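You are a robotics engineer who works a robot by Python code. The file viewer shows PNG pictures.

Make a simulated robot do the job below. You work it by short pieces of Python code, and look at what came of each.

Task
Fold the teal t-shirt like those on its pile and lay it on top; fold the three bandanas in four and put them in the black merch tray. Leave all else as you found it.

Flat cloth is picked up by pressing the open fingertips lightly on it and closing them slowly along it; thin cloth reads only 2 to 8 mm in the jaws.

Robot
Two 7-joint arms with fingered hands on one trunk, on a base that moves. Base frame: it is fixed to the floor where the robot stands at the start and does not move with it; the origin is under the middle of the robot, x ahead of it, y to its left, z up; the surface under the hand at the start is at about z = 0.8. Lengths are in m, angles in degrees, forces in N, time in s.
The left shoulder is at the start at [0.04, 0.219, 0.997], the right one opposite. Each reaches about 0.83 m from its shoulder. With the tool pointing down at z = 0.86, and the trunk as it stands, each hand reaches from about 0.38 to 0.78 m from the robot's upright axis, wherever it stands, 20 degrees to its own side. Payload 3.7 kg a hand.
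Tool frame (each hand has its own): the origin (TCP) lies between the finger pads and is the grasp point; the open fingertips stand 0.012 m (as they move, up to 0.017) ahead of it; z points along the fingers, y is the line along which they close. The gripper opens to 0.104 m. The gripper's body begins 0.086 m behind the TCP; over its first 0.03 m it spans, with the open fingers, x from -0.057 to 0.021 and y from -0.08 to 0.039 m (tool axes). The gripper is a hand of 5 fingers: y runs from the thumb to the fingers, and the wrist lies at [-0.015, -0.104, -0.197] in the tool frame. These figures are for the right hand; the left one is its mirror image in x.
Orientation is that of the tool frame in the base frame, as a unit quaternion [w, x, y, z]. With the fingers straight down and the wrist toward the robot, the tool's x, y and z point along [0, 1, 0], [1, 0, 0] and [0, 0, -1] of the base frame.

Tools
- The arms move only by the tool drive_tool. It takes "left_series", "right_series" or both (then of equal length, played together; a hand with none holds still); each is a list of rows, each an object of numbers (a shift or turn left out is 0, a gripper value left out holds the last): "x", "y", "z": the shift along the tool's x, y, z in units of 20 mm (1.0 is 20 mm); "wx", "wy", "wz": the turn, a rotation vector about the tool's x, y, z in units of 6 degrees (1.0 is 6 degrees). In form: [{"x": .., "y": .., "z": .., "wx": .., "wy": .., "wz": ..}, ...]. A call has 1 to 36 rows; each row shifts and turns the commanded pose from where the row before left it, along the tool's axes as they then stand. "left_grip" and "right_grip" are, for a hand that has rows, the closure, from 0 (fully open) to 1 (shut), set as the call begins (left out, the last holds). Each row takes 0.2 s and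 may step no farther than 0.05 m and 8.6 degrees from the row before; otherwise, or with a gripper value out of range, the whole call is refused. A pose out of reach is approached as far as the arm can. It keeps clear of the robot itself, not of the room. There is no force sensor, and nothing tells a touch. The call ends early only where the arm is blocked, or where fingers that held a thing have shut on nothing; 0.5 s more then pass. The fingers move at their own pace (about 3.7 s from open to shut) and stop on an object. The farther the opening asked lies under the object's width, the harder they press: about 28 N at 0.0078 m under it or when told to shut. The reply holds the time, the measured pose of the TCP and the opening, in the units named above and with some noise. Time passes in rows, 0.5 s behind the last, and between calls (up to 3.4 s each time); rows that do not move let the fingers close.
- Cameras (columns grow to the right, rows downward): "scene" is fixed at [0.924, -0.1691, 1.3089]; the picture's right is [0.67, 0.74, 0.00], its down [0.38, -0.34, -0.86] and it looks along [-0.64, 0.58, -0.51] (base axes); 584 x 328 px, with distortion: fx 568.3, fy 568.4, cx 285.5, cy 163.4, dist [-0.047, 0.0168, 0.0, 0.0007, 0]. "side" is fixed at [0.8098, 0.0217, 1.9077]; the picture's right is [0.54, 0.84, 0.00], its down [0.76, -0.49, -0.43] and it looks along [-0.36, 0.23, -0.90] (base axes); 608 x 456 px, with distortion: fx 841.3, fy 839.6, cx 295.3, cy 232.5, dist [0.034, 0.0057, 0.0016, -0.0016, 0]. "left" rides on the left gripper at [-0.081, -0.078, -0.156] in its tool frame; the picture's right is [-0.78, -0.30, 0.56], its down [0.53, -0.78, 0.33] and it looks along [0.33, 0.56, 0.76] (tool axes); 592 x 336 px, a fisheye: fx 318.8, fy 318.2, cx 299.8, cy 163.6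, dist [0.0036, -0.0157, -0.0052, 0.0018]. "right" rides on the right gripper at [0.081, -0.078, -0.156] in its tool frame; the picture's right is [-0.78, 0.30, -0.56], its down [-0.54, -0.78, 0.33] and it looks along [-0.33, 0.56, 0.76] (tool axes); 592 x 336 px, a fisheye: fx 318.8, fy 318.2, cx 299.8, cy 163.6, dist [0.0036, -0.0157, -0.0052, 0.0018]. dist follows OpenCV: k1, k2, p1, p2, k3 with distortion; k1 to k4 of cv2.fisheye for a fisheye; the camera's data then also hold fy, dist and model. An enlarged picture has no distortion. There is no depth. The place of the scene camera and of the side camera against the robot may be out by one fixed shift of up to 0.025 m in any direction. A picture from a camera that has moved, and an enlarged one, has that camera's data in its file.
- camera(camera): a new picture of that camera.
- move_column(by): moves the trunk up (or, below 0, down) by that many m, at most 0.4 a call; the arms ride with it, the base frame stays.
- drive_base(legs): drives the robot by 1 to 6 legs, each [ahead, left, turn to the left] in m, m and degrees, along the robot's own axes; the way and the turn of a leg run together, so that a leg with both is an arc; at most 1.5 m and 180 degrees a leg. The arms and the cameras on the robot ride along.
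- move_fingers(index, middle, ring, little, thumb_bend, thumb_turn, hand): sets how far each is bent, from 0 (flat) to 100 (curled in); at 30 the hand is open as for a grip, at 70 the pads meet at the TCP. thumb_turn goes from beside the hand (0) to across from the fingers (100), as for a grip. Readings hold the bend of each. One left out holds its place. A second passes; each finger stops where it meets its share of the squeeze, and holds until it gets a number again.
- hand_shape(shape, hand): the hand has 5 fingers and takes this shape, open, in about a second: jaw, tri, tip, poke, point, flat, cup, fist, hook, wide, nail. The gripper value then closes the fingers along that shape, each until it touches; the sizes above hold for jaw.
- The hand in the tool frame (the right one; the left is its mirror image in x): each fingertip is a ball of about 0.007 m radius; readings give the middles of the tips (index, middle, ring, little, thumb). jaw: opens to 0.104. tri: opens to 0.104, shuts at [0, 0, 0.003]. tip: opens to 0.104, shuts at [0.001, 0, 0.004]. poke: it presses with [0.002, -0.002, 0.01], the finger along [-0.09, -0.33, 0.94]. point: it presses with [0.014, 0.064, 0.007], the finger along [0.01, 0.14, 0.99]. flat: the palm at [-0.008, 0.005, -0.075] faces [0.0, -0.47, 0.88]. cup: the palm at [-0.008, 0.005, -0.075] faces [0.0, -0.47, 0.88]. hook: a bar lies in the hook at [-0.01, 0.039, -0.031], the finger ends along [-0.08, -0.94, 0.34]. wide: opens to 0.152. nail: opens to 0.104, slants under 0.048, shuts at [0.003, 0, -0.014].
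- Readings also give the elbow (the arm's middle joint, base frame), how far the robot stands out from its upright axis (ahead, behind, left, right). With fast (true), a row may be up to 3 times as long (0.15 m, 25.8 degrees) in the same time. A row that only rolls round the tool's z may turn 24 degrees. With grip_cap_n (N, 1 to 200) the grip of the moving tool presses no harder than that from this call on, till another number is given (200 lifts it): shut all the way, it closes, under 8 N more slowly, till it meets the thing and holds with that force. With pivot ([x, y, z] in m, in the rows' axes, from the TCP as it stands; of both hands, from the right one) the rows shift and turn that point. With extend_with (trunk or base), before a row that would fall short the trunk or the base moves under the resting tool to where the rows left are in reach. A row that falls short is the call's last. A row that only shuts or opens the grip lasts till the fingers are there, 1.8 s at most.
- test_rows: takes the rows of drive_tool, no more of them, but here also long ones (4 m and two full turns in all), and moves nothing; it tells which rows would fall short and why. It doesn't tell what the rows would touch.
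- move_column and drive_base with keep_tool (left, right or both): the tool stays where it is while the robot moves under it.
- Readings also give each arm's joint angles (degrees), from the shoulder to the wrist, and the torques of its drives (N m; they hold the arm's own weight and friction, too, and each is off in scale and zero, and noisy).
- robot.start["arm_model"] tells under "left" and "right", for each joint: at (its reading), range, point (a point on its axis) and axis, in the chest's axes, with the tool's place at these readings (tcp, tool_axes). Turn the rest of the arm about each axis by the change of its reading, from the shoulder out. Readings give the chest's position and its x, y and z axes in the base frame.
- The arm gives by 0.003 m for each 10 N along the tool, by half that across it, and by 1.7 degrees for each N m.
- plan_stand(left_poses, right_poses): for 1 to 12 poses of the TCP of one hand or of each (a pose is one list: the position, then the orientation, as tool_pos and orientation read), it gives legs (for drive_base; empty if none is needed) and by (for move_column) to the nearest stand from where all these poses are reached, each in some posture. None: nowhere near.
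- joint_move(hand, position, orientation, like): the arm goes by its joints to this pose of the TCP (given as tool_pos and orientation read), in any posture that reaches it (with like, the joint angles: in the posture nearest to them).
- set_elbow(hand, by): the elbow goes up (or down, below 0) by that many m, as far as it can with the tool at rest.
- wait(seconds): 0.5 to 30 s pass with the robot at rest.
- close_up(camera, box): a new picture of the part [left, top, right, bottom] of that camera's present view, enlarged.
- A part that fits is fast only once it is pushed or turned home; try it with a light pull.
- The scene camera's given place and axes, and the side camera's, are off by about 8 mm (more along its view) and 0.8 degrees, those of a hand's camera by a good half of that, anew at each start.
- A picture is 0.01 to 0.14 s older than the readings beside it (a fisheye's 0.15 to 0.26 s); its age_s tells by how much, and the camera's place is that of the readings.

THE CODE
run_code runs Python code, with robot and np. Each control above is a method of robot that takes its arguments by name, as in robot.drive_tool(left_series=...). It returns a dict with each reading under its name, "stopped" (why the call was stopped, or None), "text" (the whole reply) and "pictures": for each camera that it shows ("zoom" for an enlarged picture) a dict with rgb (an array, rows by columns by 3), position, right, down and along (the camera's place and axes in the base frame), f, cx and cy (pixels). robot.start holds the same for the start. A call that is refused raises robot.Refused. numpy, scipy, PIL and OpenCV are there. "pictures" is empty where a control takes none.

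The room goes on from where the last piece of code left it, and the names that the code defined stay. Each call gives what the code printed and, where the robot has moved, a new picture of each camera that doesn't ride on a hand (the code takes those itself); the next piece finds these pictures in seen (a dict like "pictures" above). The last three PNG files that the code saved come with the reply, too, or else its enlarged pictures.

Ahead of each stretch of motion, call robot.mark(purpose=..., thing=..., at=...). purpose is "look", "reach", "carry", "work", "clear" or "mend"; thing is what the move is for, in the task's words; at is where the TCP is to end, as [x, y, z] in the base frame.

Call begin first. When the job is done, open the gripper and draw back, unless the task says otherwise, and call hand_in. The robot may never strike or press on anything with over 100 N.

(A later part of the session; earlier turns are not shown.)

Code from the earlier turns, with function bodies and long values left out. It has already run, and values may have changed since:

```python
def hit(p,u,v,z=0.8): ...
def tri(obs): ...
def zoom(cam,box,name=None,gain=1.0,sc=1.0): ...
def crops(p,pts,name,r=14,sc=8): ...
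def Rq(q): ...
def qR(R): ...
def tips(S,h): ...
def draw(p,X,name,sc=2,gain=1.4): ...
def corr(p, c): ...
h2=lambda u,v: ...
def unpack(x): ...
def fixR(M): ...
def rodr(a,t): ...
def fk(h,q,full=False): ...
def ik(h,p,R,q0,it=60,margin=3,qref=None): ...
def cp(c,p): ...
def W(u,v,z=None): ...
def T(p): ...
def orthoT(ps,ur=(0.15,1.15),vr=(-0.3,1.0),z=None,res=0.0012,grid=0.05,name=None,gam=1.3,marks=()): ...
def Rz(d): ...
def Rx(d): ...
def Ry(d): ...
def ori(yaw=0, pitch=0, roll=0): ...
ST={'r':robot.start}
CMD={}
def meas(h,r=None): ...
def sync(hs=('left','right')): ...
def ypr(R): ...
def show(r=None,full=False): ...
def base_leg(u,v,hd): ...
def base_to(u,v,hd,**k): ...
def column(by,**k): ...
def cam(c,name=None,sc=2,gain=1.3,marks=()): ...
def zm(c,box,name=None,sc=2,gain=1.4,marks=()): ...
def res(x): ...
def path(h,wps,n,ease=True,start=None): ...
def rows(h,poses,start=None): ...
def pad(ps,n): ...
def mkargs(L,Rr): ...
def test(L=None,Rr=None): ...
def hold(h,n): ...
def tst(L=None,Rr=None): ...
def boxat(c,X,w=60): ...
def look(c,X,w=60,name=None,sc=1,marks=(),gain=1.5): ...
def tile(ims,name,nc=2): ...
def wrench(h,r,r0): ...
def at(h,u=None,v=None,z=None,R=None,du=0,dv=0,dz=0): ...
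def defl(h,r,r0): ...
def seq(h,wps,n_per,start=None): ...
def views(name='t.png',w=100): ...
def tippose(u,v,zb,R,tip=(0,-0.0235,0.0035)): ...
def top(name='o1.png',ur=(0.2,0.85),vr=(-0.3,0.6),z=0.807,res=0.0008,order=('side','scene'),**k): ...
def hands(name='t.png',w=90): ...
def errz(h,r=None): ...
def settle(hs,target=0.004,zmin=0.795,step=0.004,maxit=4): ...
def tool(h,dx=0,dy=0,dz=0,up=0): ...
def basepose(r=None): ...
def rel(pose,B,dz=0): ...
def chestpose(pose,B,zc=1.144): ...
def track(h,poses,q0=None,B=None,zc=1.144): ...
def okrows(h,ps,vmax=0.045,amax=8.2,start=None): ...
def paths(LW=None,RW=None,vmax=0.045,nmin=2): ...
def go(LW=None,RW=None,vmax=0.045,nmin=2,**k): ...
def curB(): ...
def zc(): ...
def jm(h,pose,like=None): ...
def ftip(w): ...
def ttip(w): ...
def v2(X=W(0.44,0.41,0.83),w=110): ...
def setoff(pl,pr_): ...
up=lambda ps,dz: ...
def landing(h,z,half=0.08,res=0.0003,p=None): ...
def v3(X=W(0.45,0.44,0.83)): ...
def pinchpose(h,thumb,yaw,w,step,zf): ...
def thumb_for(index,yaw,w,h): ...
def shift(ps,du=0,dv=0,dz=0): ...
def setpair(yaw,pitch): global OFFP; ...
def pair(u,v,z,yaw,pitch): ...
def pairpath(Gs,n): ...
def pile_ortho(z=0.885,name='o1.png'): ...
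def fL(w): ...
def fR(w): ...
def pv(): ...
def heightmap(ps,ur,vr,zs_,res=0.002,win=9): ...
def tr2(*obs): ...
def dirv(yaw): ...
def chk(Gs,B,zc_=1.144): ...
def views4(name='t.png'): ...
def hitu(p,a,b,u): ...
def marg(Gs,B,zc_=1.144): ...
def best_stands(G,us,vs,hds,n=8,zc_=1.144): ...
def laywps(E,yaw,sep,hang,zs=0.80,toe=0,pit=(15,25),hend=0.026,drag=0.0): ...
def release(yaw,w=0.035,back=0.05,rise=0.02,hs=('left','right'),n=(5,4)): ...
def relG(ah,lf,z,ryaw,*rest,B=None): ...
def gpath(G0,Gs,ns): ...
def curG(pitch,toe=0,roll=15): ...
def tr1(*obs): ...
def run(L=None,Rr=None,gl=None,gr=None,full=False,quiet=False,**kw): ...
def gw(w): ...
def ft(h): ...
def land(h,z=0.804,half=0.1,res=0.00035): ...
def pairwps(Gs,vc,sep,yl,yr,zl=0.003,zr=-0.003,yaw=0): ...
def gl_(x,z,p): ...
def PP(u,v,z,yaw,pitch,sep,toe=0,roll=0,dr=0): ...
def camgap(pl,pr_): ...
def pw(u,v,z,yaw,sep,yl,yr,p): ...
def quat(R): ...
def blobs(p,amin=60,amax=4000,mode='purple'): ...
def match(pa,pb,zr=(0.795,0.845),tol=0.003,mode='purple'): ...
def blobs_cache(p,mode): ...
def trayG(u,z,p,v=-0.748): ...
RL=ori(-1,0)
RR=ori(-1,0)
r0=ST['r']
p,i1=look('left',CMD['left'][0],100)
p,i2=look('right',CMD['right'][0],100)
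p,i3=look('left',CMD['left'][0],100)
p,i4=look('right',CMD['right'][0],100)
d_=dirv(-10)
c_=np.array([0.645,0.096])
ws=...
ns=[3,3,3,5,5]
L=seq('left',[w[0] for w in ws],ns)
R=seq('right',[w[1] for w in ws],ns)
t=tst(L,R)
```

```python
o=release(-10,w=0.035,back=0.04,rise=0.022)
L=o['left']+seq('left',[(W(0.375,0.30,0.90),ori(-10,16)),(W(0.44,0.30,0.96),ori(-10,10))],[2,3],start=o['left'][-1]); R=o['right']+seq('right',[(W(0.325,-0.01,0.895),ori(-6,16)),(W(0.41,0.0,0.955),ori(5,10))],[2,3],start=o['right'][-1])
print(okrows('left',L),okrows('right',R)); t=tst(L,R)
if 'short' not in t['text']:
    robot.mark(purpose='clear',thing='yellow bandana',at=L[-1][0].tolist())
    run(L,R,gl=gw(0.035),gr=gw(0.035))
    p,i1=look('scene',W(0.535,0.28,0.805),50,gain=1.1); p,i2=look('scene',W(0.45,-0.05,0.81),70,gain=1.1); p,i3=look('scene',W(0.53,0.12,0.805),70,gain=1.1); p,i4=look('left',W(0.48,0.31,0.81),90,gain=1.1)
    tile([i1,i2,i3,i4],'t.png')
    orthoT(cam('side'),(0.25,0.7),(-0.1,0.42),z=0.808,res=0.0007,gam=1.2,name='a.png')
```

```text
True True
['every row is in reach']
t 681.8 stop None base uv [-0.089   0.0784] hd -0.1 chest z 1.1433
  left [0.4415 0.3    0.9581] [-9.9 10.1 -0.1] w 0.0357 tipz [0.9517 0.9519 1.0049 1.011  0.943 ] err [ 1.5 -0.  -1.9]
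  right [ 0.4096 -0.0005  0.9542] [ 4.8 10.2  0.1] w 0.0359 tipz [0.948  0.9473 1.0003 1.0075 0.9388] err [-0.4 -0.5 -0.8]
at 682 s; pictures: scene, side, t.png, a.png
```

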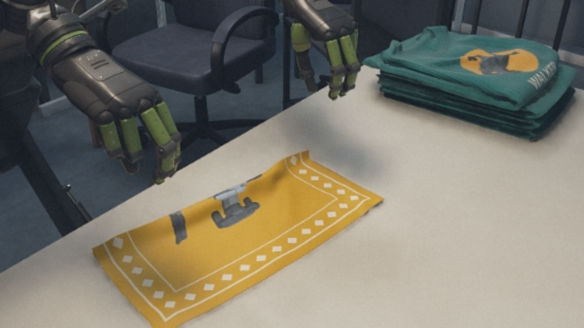

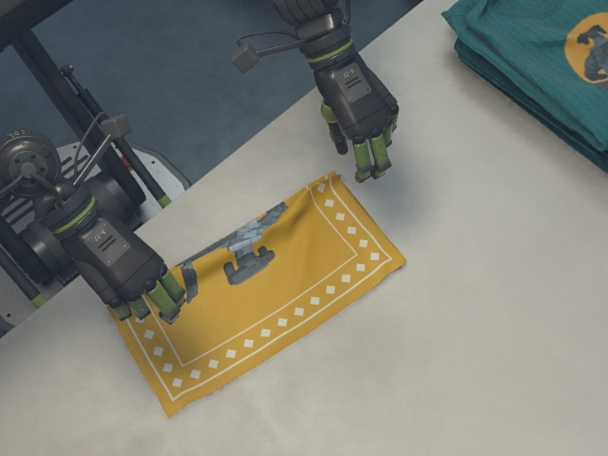

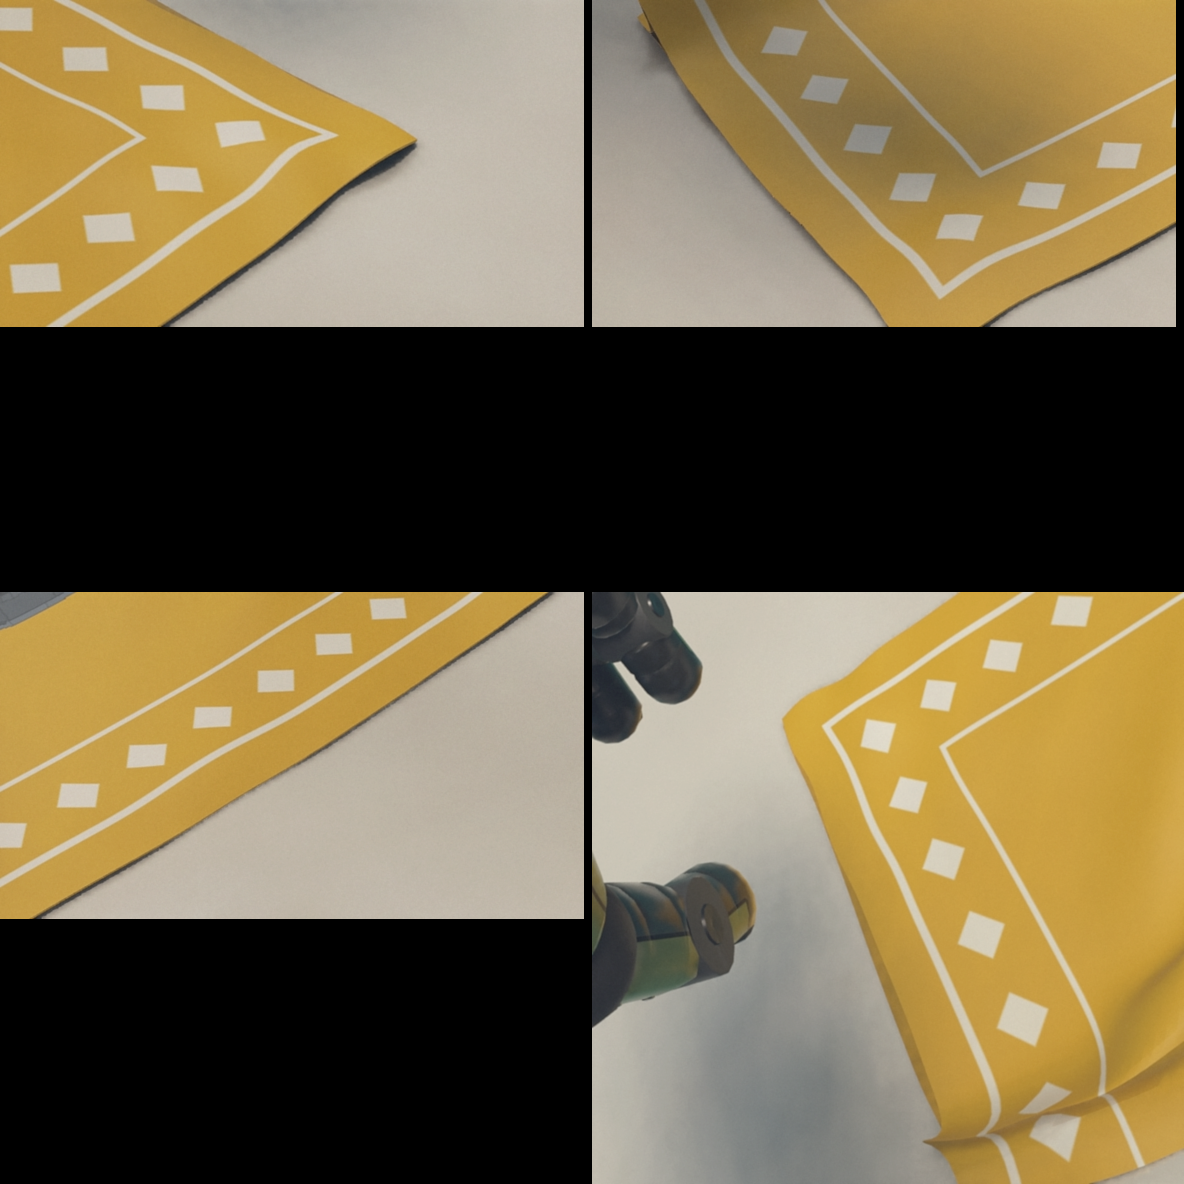

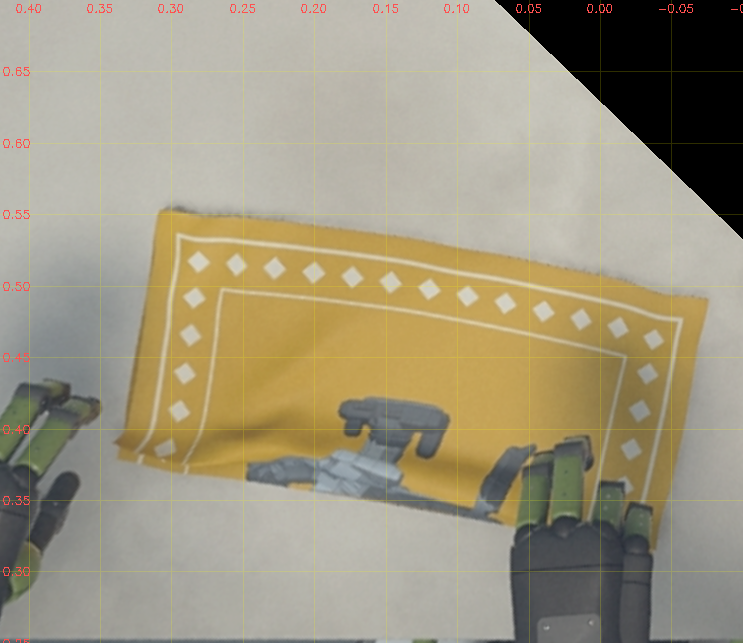

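```python
G=(0.4365,0.129,0.86,80.5,-1.5,0.121,8,12)
print(camgap(*PP(*G)))
robot.mark(purpose='reach',thing='yellow bandana',at=PP(*G)[1][0].tolist())
base_to(-0.015,-0.243,42)
pl_,pr_=PP(*G); pm=PP(0.42,0.115,0.91,72,3,0.165,8,11)
L,R=paths([pm[0],pl_],[pm[1],pr_],0.04); print(len(L),min(camgap(a,b) for a,b in zip(L,R))); t=tst(L,R)
if 'short' not in t['text']:
    run(L,R,gl=gw(0.064),gr=gw(0.064),full=True)
    tile([land('left',z=0.808,half=0.11,res=0.0004),land('right',z=0.807,half=0.11,res=0.0004)],'a.png')
```

```text
0.048871983786256235
t 684.3 stop None base uv [-0.0058 -0.2509] hd 42.1 chest z 1.1433
  left [0.231  0.2729 0.9577] [32.4 10.  -0.2] w 0.0357 tipz [0.9513 0.9514 1.0045 1.0105 0.9427] err [0. 0. 0.]
  right [0.411  0.0301 0.954 ] [47.3 10.2 -0.1] w 0.0359 tipz [0.9478 0.9471 1.0001 1.0074 0.9386] err [0. 0. 0.]
8 0.048871983769853765
['every row is in reach']
t 687.1 stop None base uv [-0.0056 -0.2511] hd 42.2 chest z 1.143
  left [0.3775 0.1379 0.8635] [ 72.6   0.5 -11.8] w 0.0621 tipz [0.8547 0.851  0.906  0.9101 0.8537] err [ 0.7 -1.1  0.5]
    q [58.2, 14.5, -66.0, 94.6, 19.9, -98.4, 95.0] tau [14.88, -0.67, 5.44, 2.67, -0.81, 0.19, -0.12] bend [46.0, 45.0, 95.0, 96.0, 47.0, 100.0] elb [0.0292 0.1655 0.986 ]
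  right [0.4972 0.1179 0.8576] [88.3  0.3 12.3] w 0.0621 tipz [0.8487 0.8445 0.899  0.9041 0.8475] err [ 1.1 -1.1  0.6]
    q [72.5, 22.3, -72.9, 56.1, 93.2, -56.3, -17.4] tau [22.28, -0.16, 5.54, 0.78, 0.25, 0.96, -0.07] bend [45.0, 46.0, 95.0, 96.0, 47.0, 100.0] elb [ 0.4494 -0.2665  1.0589]
at 687 s; pictures: scene, side, a.png
```

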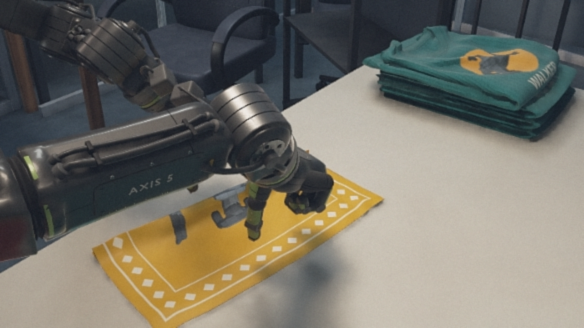

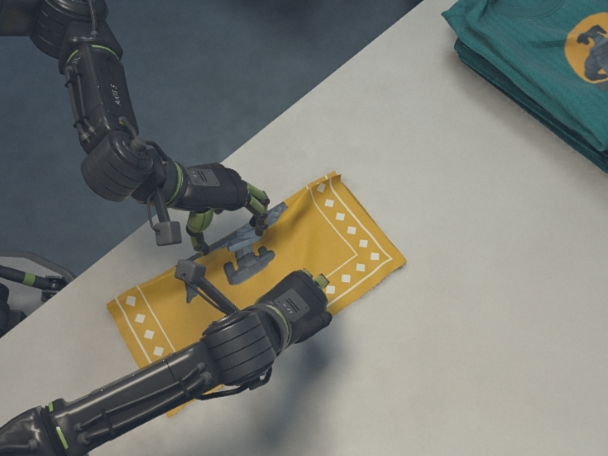

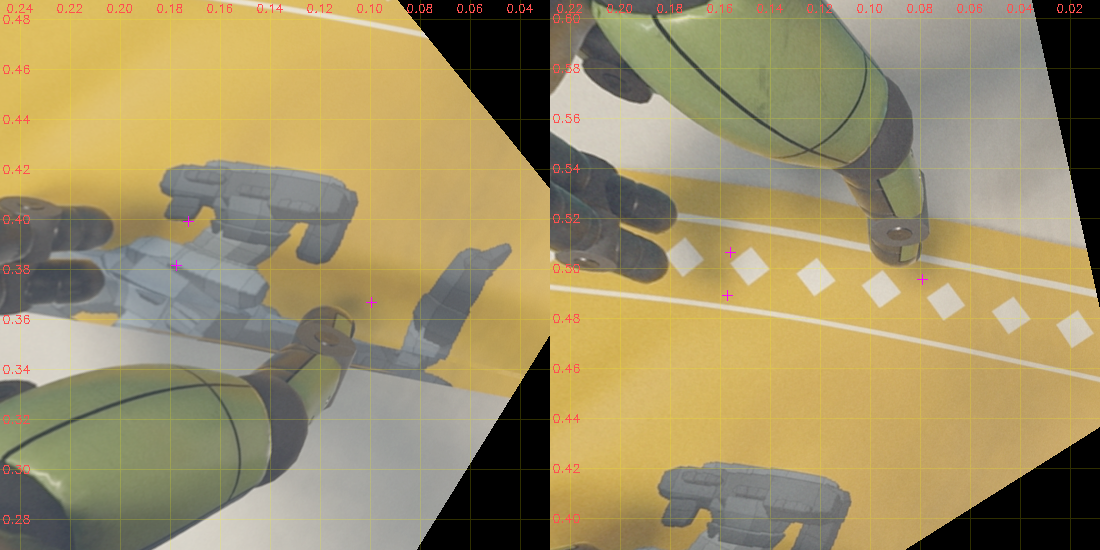

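```python
G1=(0.4325,0.133,0.838,80.5,-0.3,0.118,8,12); G2=(0.4325,0.133,0.811,80.5,-0.3,0.118,8,12)
print(camgap(*PP(*G2)))
L,R=gpath(G,[G1,G2],[2,4])
robot.mark(purpose='reach',thing='yellow bandana',at=R[-1][0].tolist())
r0=ST['r']; run(L,R,quiet=True)
settle(['left','right'],target=0.006); print(wrench('left',ST['r'],r0),wrench('right',ST['r'],r0))
p,i1=look('left',CMD['left'][0],110,gain=1.2); p,i2=look('right',CMD['right'][0],110,gain=1.2)
robot.mark(purpose='work',thing='yellow bandana',at=CMD['right'][0].tolist())
run(hold('left',13),hold('right',13),gl=1,gr=1,grip_cap_n=16); print(ST['r']['left_fingertips'],ST['r']['right_fingertips'])
p,i3=look('left',CMD['left'][0],110,gain=1.2); p,i4=look('right',CMD['right'][0],110,gain=1.2); p,i5=look('scene',CMD['right'][0],70,gain=1.2);  p,i6=look('side',W(0.43,0.13,0.81),170,gain=1.2)
tile([i1,i2,i3,i4,i5,i6],'t.png')
```

```text
0.04589615606825759
t 688.7 stop None base uv [-0.0056 -0.2511] hd 42.2 chest z 1.1438
  left [0.375  0.1417 0.819 ] [ 72.6   1.5 -12.2] w 0.0621 tipz [0.8109 0.8071 0.8612 0.8651 0.8085] err [ 0.7 -1.   5. ]
  right [0.492  0.1234 0.8126] [88.3  1.7 12.1] w 0.0623 tipz [0.8046 0.8016 0.854  0.8591 0.8015] err [1.3 0.1 4.6]
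[-0.6  1.4  7.5] [ 1.  -0.5  6.8]
t 694.6 stop None base uv [-0.0056 -0.2511] hd 42.2 chest z 1.1437
  left [0.3761 0.1418 0.8195] [ 72.5   1.6 -12.2] w 0.0 tipz [0.8126 0.8077 0.8718 0.8728 0.8095] err [ 1.8 -0.9  5.5]
  right [0.4903 0.1238 0.8127] [88.4  1.7 12.1] w 0.0 tipz [0.8032 0.8009 0.8645 0.8662 0.8021] err [-0.4  0.6  4.7]
[[-0.009, -0.0027, 0.0018], [0.0078, -0.002, 0.0032], [0.0245, -0.0041, -0.0661], [0.0369, -0.0065, -0.0699], [-0.0019, -0.0187, 0.0029]] [[0.0084, 0.0029, 0.0044], [-0.0091, 0.0059, 0.0031], [-0.0262, -0.0051, -0.0659], [-0.0372, -0.0043, -0.07], [-0.0001, -0.0108, 0.0033]]
at 695 s; pictures: scene, side, t.png
```

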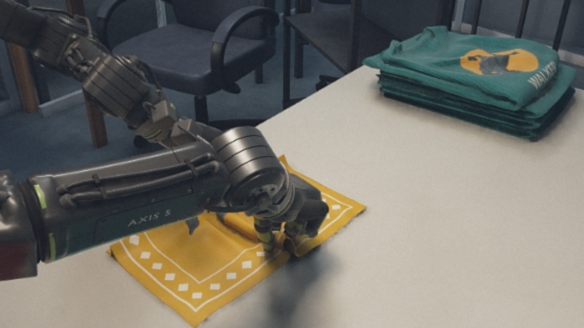

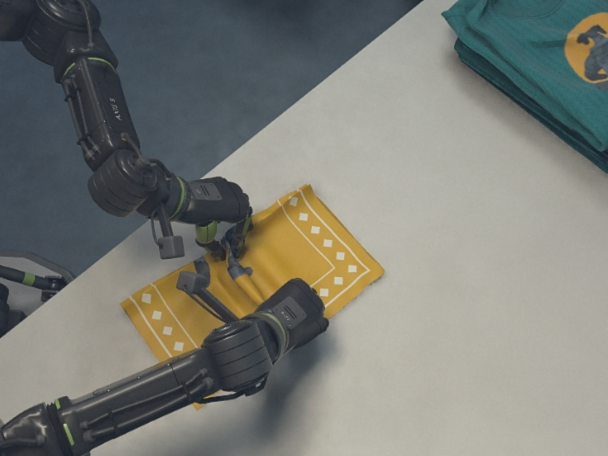

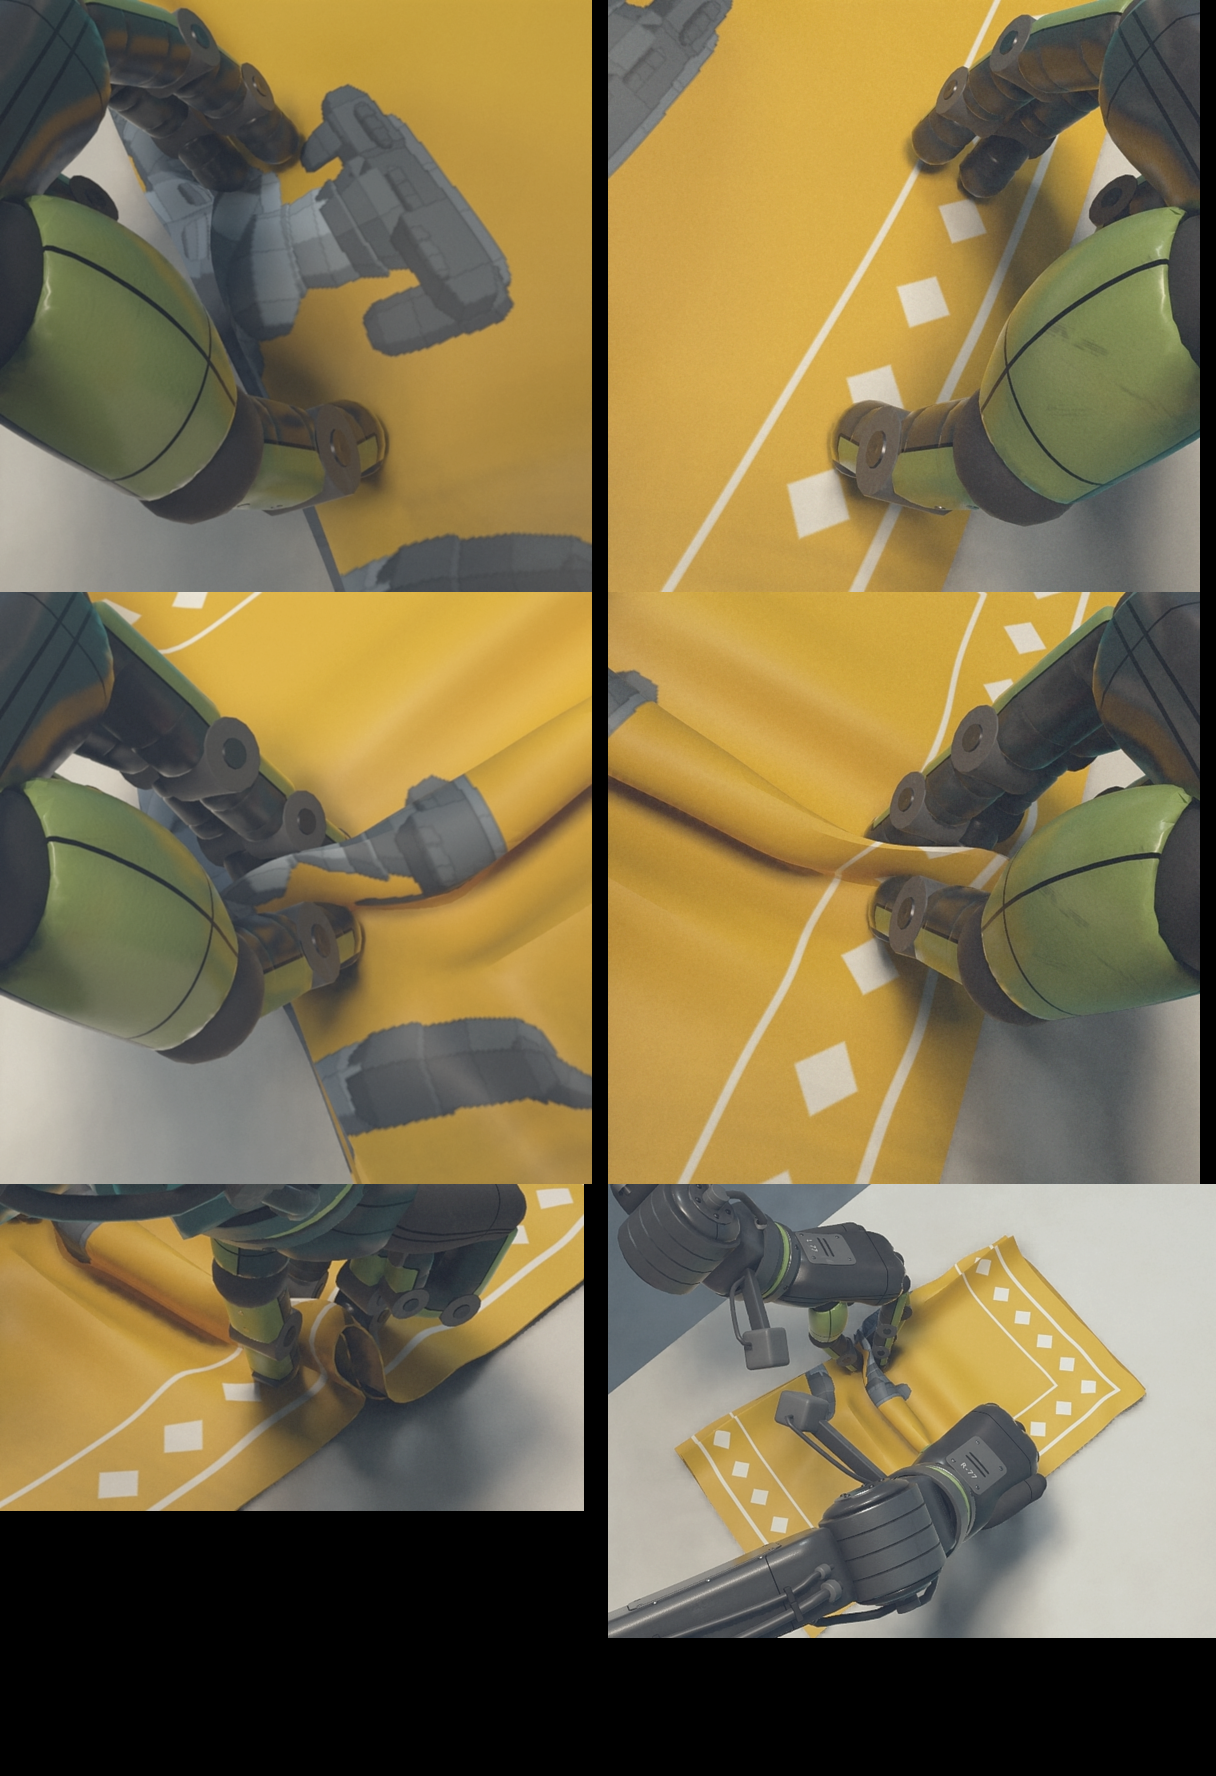

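```python
SEP=0.116
G0_=curG(-0.3,8,12)
G1=(0.4325,0.133,0.87,80.5,1,SEP,8,13); G2=(0.437,0.133,0.98,74,8,SEP,8,13); G3=relG(0.60,-0.04,1.11,10,18,SEP,8,13)
L,R=gpath(G0_,[G1,G2,G3],[3,4,6]); print(okrows('left',L),okrows('right',R),min(camgap(a,b) for a,b in zip(L,R))); t=tst(L,R)
if 'short' not in t['text']:
    robot.mark(purpose='work',thing='yellow bandana',at=R[-1][0].tolist())
    run(L,R,full=True); ft('left'); ft('right')
    c_=(CMD['left'][0]+CMD['right'][0])/2
    p,i1=look('left',c_-[0,0,0.06],165,gain=1.2); p,i2=look('right',c_-[0,0,0.06],165,gain=1.2); ps,i3=look('scene',c_-[0,0,0.13],200);  pd,i4=look('side',c_-[0,0,0.1],170,gain=1.2)
    tile([i1,i2,i3,i4],'t.png')
```

```text
True True 0.04785673793238927
['every row is in reach']
t 698.8 stop None base uv [-0.0056 -0.2511] hd 42.2 chest z 1.143
  left [0.42   0.1557 1.1129] [ 44.2  19.7 -10.3] w 0.0 tipz [1.1038 1.1001 1.1617 1.1623 1.0987] err [ 0.1 -2.1 -0.1]
    q [81.0, 16.6, -56.1, 97.4, 32.5, -91.3, 63.8] tau [15.54, 0.19, 5.81, 0.76, -1.0, 0.55, -0.05] bend [71.0, 72.0, 100.0, 100.0, 62.0, 100.0] elb [0.0481 0.2006 1.1069]
  right [0.5118 0.0847 1.1069] [60.5 19.8 10.4] w 0.0 tipz [1.0982 1.0971 1.1547 1.1569 1.0936] err [ 0.2 -2.  -0.1]
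    q [91.4, 41.2, -71.5, 94.5, 66.6, -57.2, 40.9] tau [19.63, -0.33, 6.5, -1.24, -0.22, 1.11, -0.1] bend [70.0, 70.0, 100.0, 100.0, 69.0, 100.0] elb [ 0.4832 -0.3598  1.1561]
left index [-0.0086 -0.0031  0.0027] thumb [-0.0012 -0.0176  0.0016] w 0.0
right index [0.0084 0.0029 0.0044] thumb [-0.0007 -0.0102  0.003 ] w 0.0
at 700 s; pictures: scene, side, t.png
```

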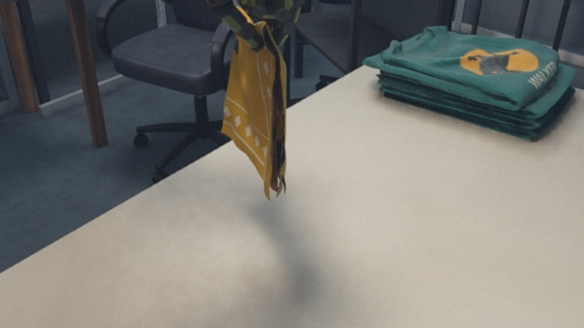

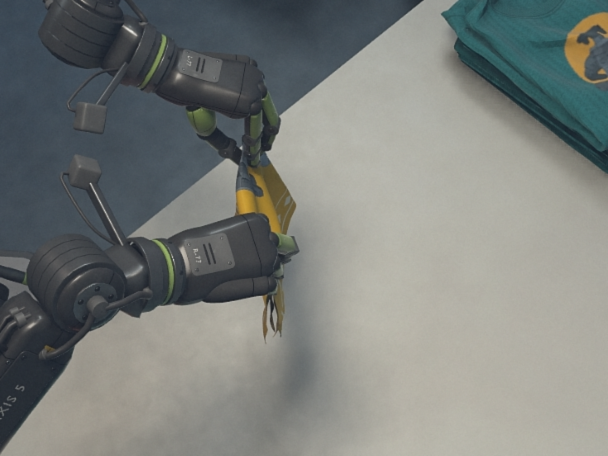

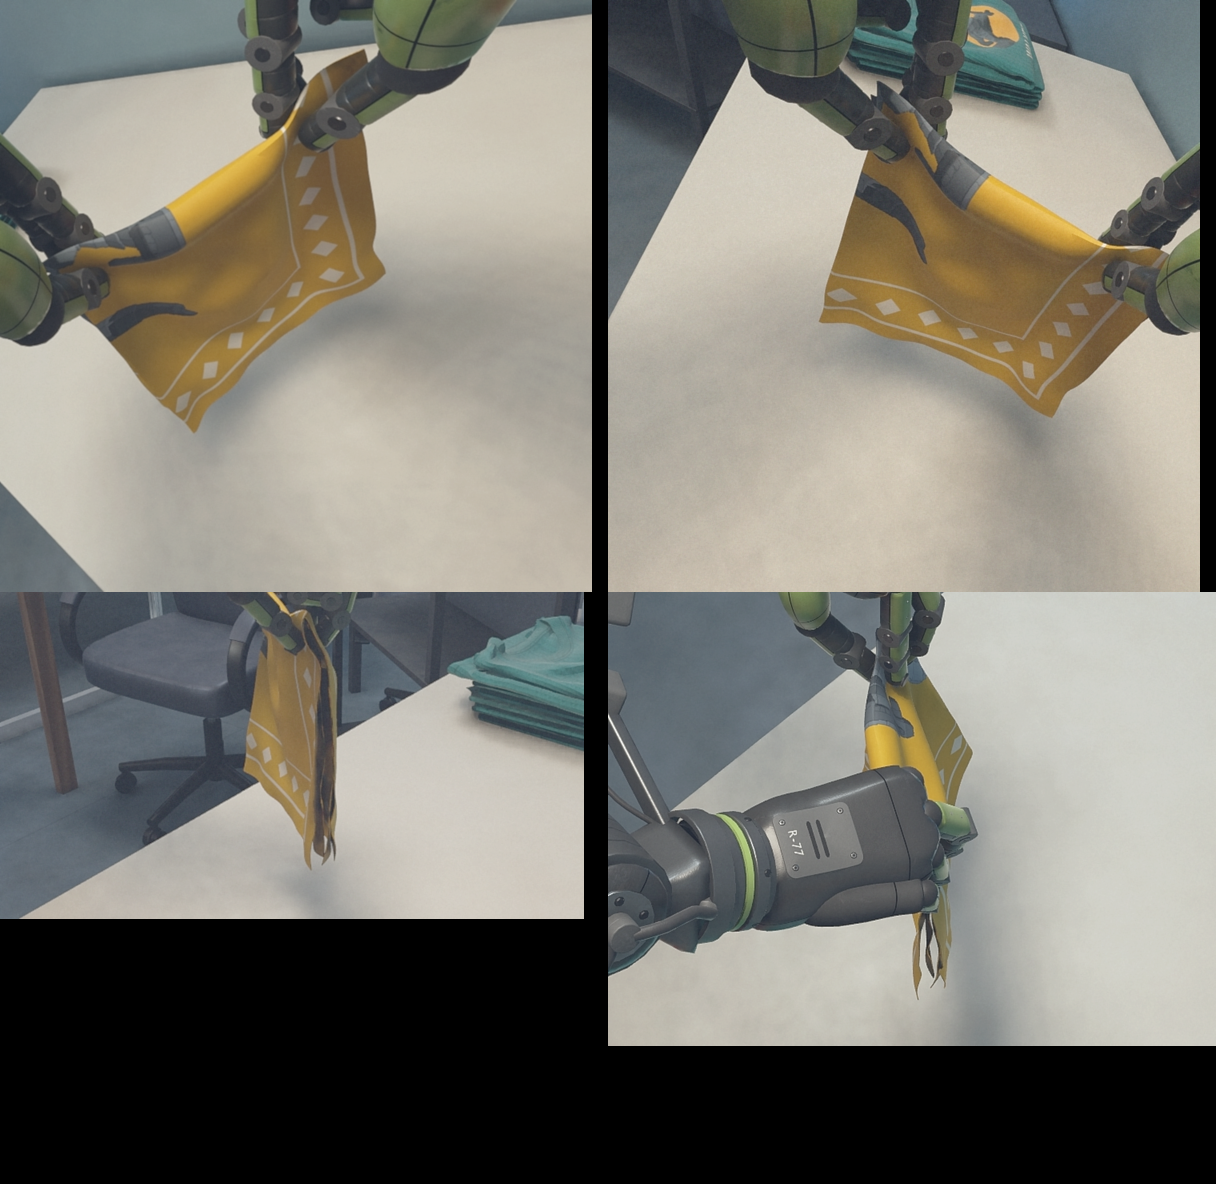

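```python
print(tr1((ps,310,279),(pd,310,407)))
robot.mark(purpose='carry',thing='yellow bandana',at=W(0.74,-0.76,1.10).tolist())
base_to(0.145,-0.555,-10); ft('left'); ft('right'); show(full=True)
tile([draw(cam(c),[],None,1) for c in ('left','right')],'t.png')
Gc=curG(18,8,13); print(np.round(Gc,3))
Gs=[trayG(0.86,1.095,38,-0.735),trayG(0.94,1.06,48),trayG(0.94,1.025,48),trayG(0.922,1.002,45),trayG(0.882,0.978,42),trayG(0.822,0.918,24),trayG(0.765,0.868,6)]; ns=[5,6,3,2,3,4,5]
L,R=gpath(Gc,Gs,ns); print(okrows('left',L),okrows('right',R),min(camgap(a,b) for a,b in zip(L,R)),max(np.linalg.norm(a[0]-b[0]) for a,b in zip(L,R))); t=tst(L,R)
```

```text
(array([0.536, 0.058, 0.932]), [0.0006, 0.0006])
t 702.8 stop None base uv [ 0.1371 -0.5552] hd -9.7 chest z 1.1432
  left [ 0.7241 -0.6451  1.1136] [ -8.6  19.7 -10.1] w 0.0 tipz [1.1051 1.1018 1.1624 1.1631 1.0983] err [0. 0. 0.]
  right [ 0.7249 -0.7613  1.1073] [ 8.  19.7 10.5] w 0.0 tipz [1.0986 1.0975 1.1551 1.1572 1.094 ] err [0. 0. 0.]
left index [-0.0093 -0.0031  0.0021] thumb [-0.0024 -0.0181  0.0028] w 0.0
right index [0.0084 0.0029 0.0044] thumb [-0.0007 -0.0102  0.003 ] w 0.0
t 702.8 stop None base uv [ 0.1371 -0.5552] hd -9.7 chest z 1.1432
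  left [ 0.7241 -0.6451  1.1136] [ -8.6  19.7 -10.1] w 0.0 tipz [1.1051 1.1018 1.1624 1.1631 1.0983] err [0. 0. 0.]
    q [81.0, 16.7, -56.0, 97.5, 32.8, -91.1, 63.4] tau [15.98, -0.13, 5.88, 0.69, -0.97, 0.49, -0.04] bend [71.0, 72.0, 100.0, 100.0, 62.0, 100.0] elb [ 0.5313 -0.3224  1.1071]
  right [ 0.7249 -0.7613  1.1073] [ 8.  19.7 10.5] w 0.0 tipz [1.0986 1.0975 1.1551 1.1572 1.094 ] err [0. 0. 0.]
    q [91.5, 41.2, -71.5, 94.7, 66.3, -57.5, 41.5] tau [19.7, 0.15, 6.32, -0.61, -0.47, 1.17, -0.09] bend [69.0, 70.0, 100.0, 100.0, 69.0, 100.0] elb [ 0.3568 -1.0107  1.157 ]
[ 0.724 -0.703  1.11   0.368 18.     0.116  8.    13.   ]
True True 0.050066722447212754 0.1162821397033861
['every row is in reach']
at 704 s; pictures: scene, side, t.png
```

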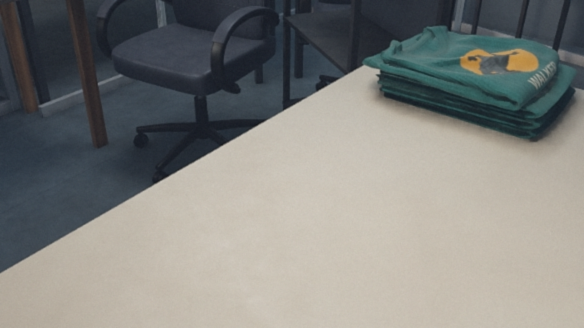

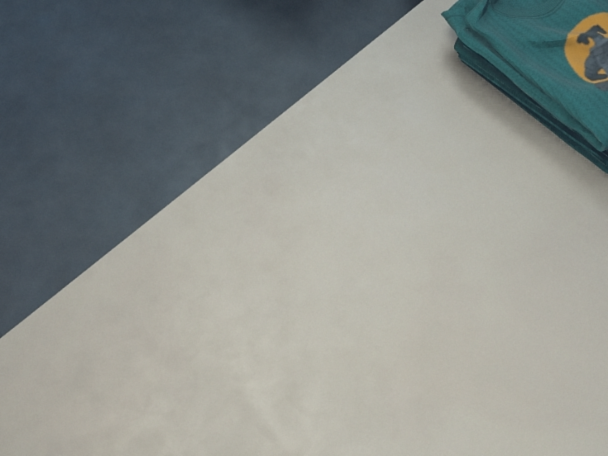

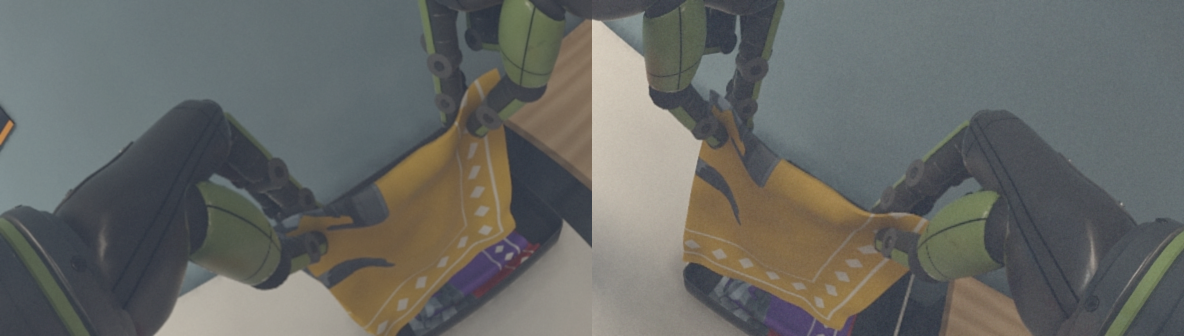

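```python
Gs=[trayG(0.85,1.09,32,-0.735),trayG(0.935,1.05,42,-0.746),trayG(0.935,1.012,42,-0.746),trayG(0.922,0.993,40,-0.746),trayG(0.883,0.975,36,-0.746),trayG(0.825,0.92,22,-0.746),trayG(0.768,0.866,6,-0.746)]; ns=[5,6,3,2,3,4,5]
L,R=gpath(Gc,Gs,ns); print(okrows('left',L),okrows('right',R),min(camgap(a,b) for a,b in zip(L,R))); t=tst(L,R)
for h,ps_ in (('left',L),('right',R)):
    q=np.array(ST['r'][h+'_joint angles']); o=[]
    for p_ in ps_:
        q,ep,er=ik(h,*chestpose(p_,curB()),q,it=20); o.append((int(q[3]),int(q[5])))
    print(h,o[::2])
if 'short' not in t['text']:
    robot.mark(purpose='carry',thing='yellow bandana',at=R[-1][0].tolist())
    run(L,R,full=True); ft('left'); ft('right')
    tile([draw(cam(c),[],None,1) for c in ('left','right')]+[look(c,W(0.85,-0.75,0.83),120)[1] for c in ('left','right')],'t.png')
```

```text
True True 0.05006672244721278
['every row is in reach']
left [(90, -82), (79, -70), (69, -60), (58, -49), (46, -39), (39, -34), (38, -32), (38, -32), (47, -37), (57, -44), (63, -50), (67, -55), (69, -59), (70, -62)]
right [(87, -52), (76, -43), (64, -35), (51, -27), (35, -22), (23, -22), (20, -22), (22, -22), (37, -21), (50, -24), (58, -31), (63, -38), (66, -44), (67, -49)]
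t 710.5 stop None base uv [ 0.1371 -0.5553] hd -9.7 chest z 1.143
  left [ 0.7683 -0.6876  0.8695] [ -7.7   7.6 -12.1] w 0.0 tipz [0.8607 0.858  0.9209 0.9217 0.8579] err [0.3 0.4 0.5]
    q [61.9, 8.9, -62.8, 72.8, 24.1, -66.8, 63.2] tau [16.72, -1.63, 5.21, 2.65, -0.64, 0.46, -0.1] bend [71.0, 72.0, 100.0, 100.0, 62.0, 100.0] elb [ 0.5012 -0.3612  1.0028]
  right [ 0.7691 -0.804   0.8639] [ 7.8  8.  12.1] w 0.0 tipz [0.8548 0.8524 0.9145 0.9163 0.8524] err [ 1.1 -0.   0.9]
    q [71.2, 34.1, -76.5, 69.9, 70.5, -40.8, 22.0] tau [21.13, 1.4, 5.93, 0.25, -0.15, 1.11, -0.06] bend [69.0, 70.0, 100.0, 100.0, 69.0, 100.0] elb [ 0.3718 -0.9802  1.0601]
left index [-0.0083 -0.0021  0.0034] thumb [-0.0024 -0.0181  0.0028] w 0.0
right index [0.0078 0.0039 0.0044] thumb [-0.0007 -0.0102  0.003 ] w 0.0
at 711 s; pictures: scene, side, t.png
```

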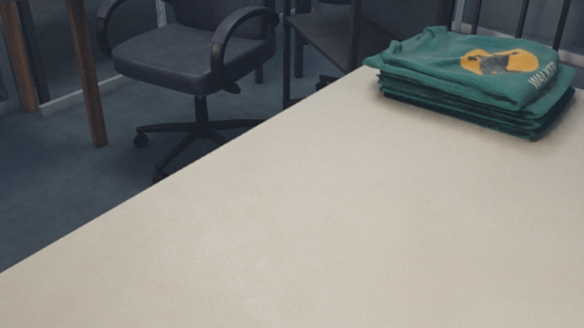

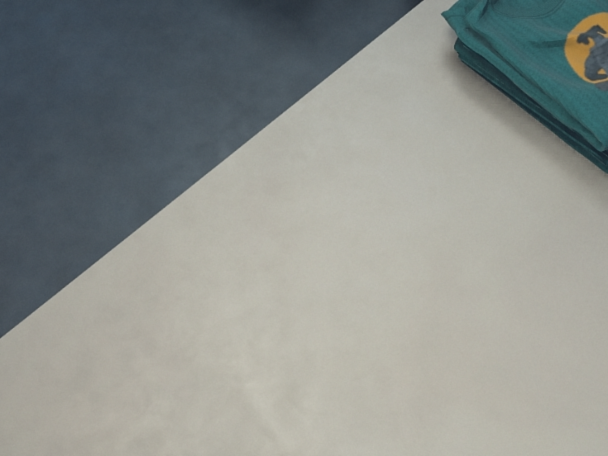

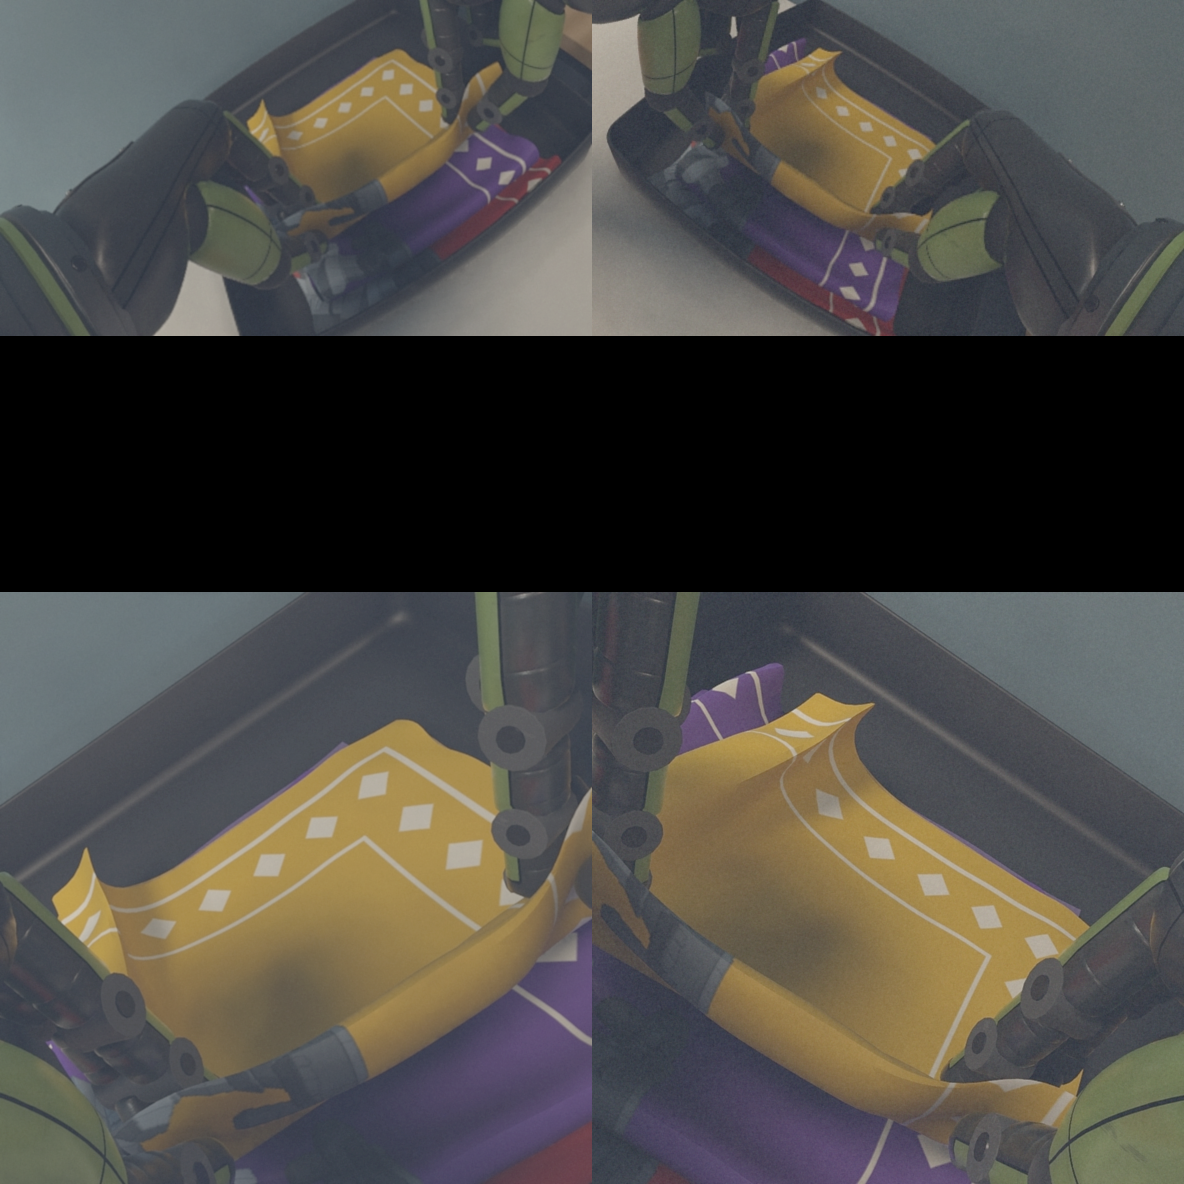

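```python
Gc=Gs[-1]
Gr=[trayG(0.758,0.853,5,-0.746),trayG(0.755,0.855,5,-0.746),(0.743,-0.746,0.883,0,8,0.122,8,13),(0.727,-0.745,0.94,0,8,0.16,8,11),(0.68,-0.73,1.03,0,12,0.22,6,4)]
L,R=gpath(Gc,Gr,[2,3,3,3,4]); print(okrows('left',L),okrows('right',R)); t=tst(L,R)
if 'short' not in t['text']:
    robot.mark(purpose='carry',thing='yellow bandana',at=R[1][0].tolist()); run(L[:2],R[:2],quiet=True)
    robot.mark(purpose='clear',thing='yellow bandana',at=R[-1][0].tolist())
    run(L[2:],R[2:],gl=gw(0.03),gr=gw(0.03))
    pl,i1=look('left',W(0.83,-0.75,0.83),100); pr,i2=look('right',W(0.83,-0.75,0.83),100)
    tile([draw(cam(c),[],None,1) for c in ('left','right')]+[i1,i2],'t.png')
    tile([orthoT(p,(0.66,1.02),(-0.95,-0.55),z=0.83,res=0.0007,gam=1.6) for p in (pl,pr)],'a.png')
```

```text
True True
['every row is in reach']
t 714.6 stop None base uv [ 0.1371 -0.5553] hd -9.7 chest z 1.1432
  left [ 0.6811 -0.6202  1.0335] [-5.9 12.3 -2.6] w 0.0283 tipz [1.0283 1.0269 1.0787 1.0843 1.0185] err [ 1.1 -0.2  0.5]
  right [ 0.6812 -0.8405  1.0277] [ 6.1 12.5  2.8] w 0.0301 tipz [1.0221 1.0213 1.0721 1.077  1.0125] err [ 1.2 -0.5  0.7]
at 715 s; pictures: scene, side, t.png, a.png
```

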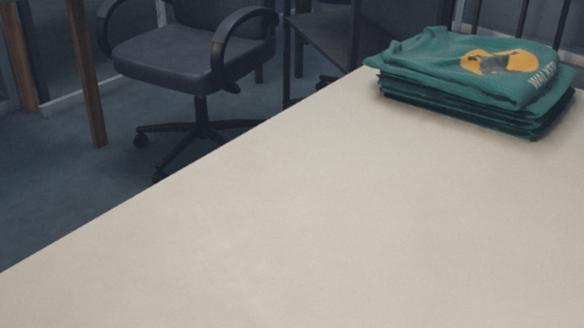

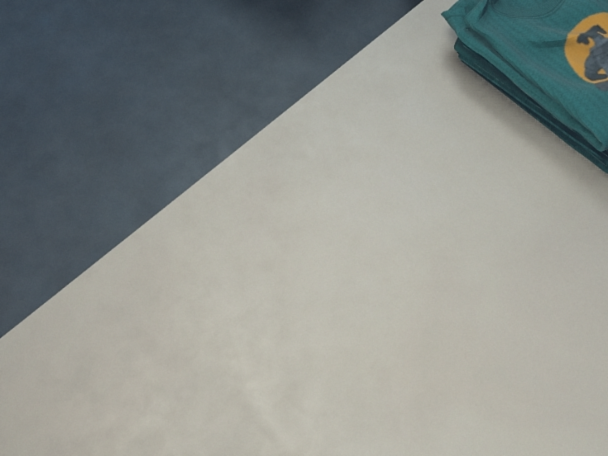

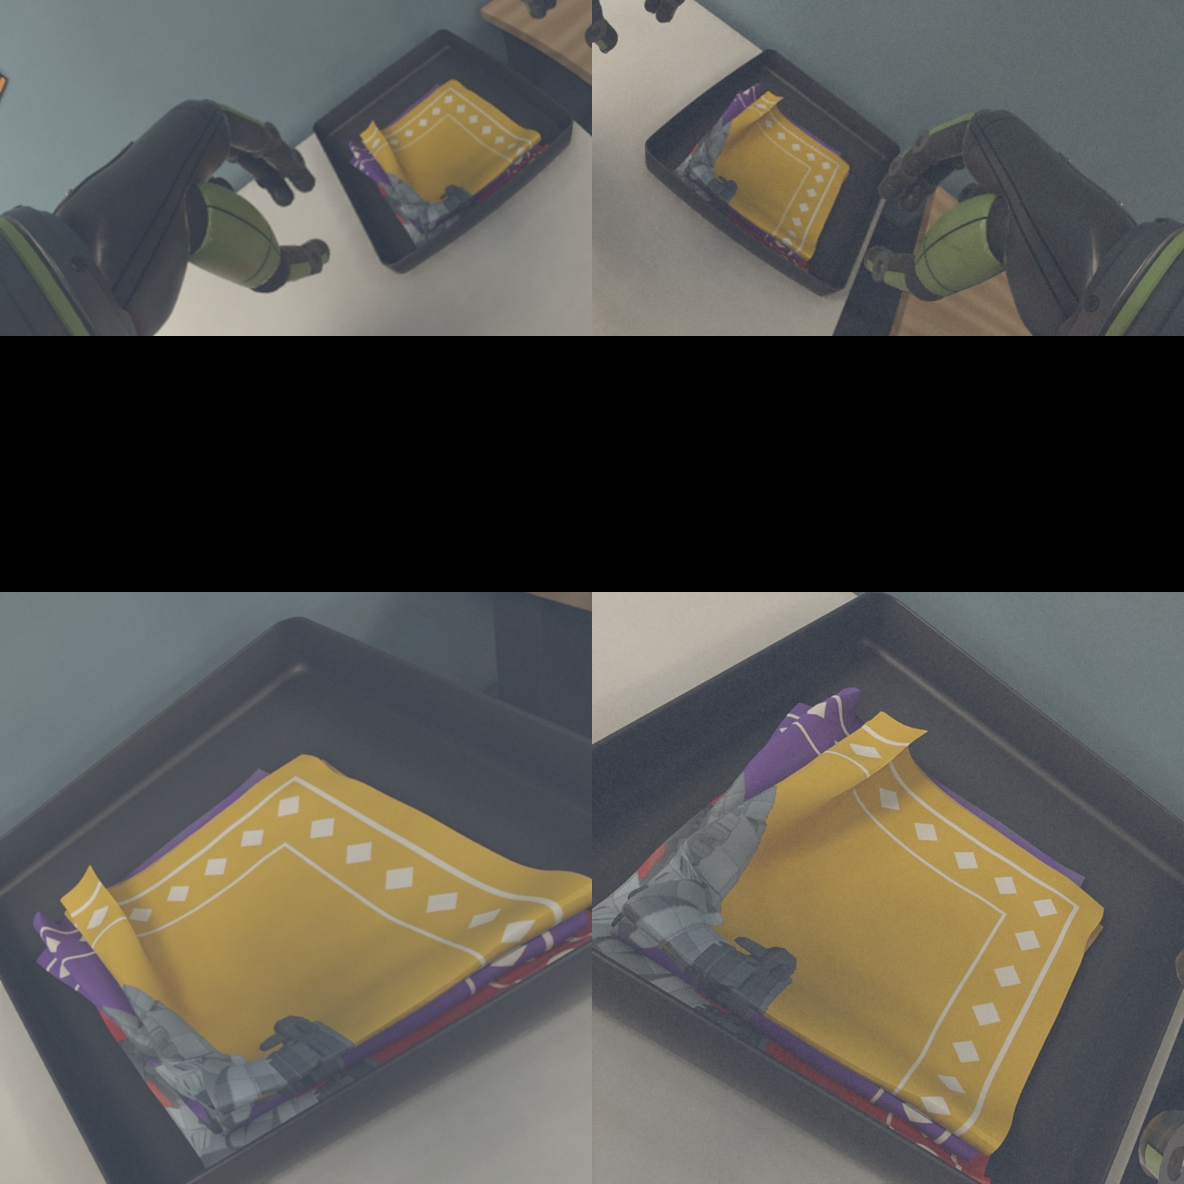

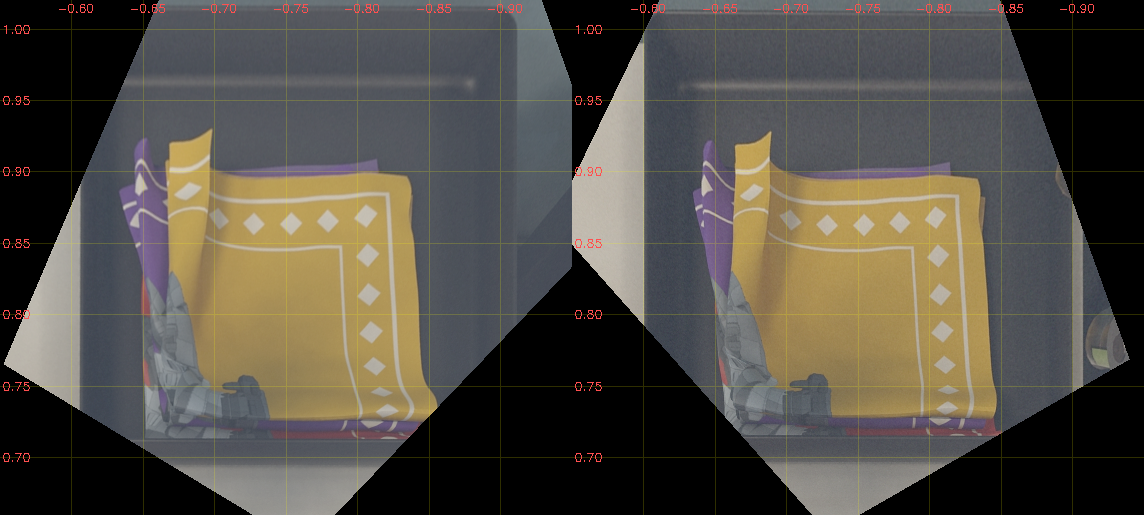

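```python
X=W(0.86,-0.675,0.845)
pl,i1=look('left',X,42); pr,i2=look('right',X,42)
X=W(0.76,-0.685,0.845)
pl2,i3=look('left',X,50); pr2,i4=look('right',X,50)
tile([i1,i2,i3,i4],'t.png')
```

```text
at 715 s; pictures: t.png
```

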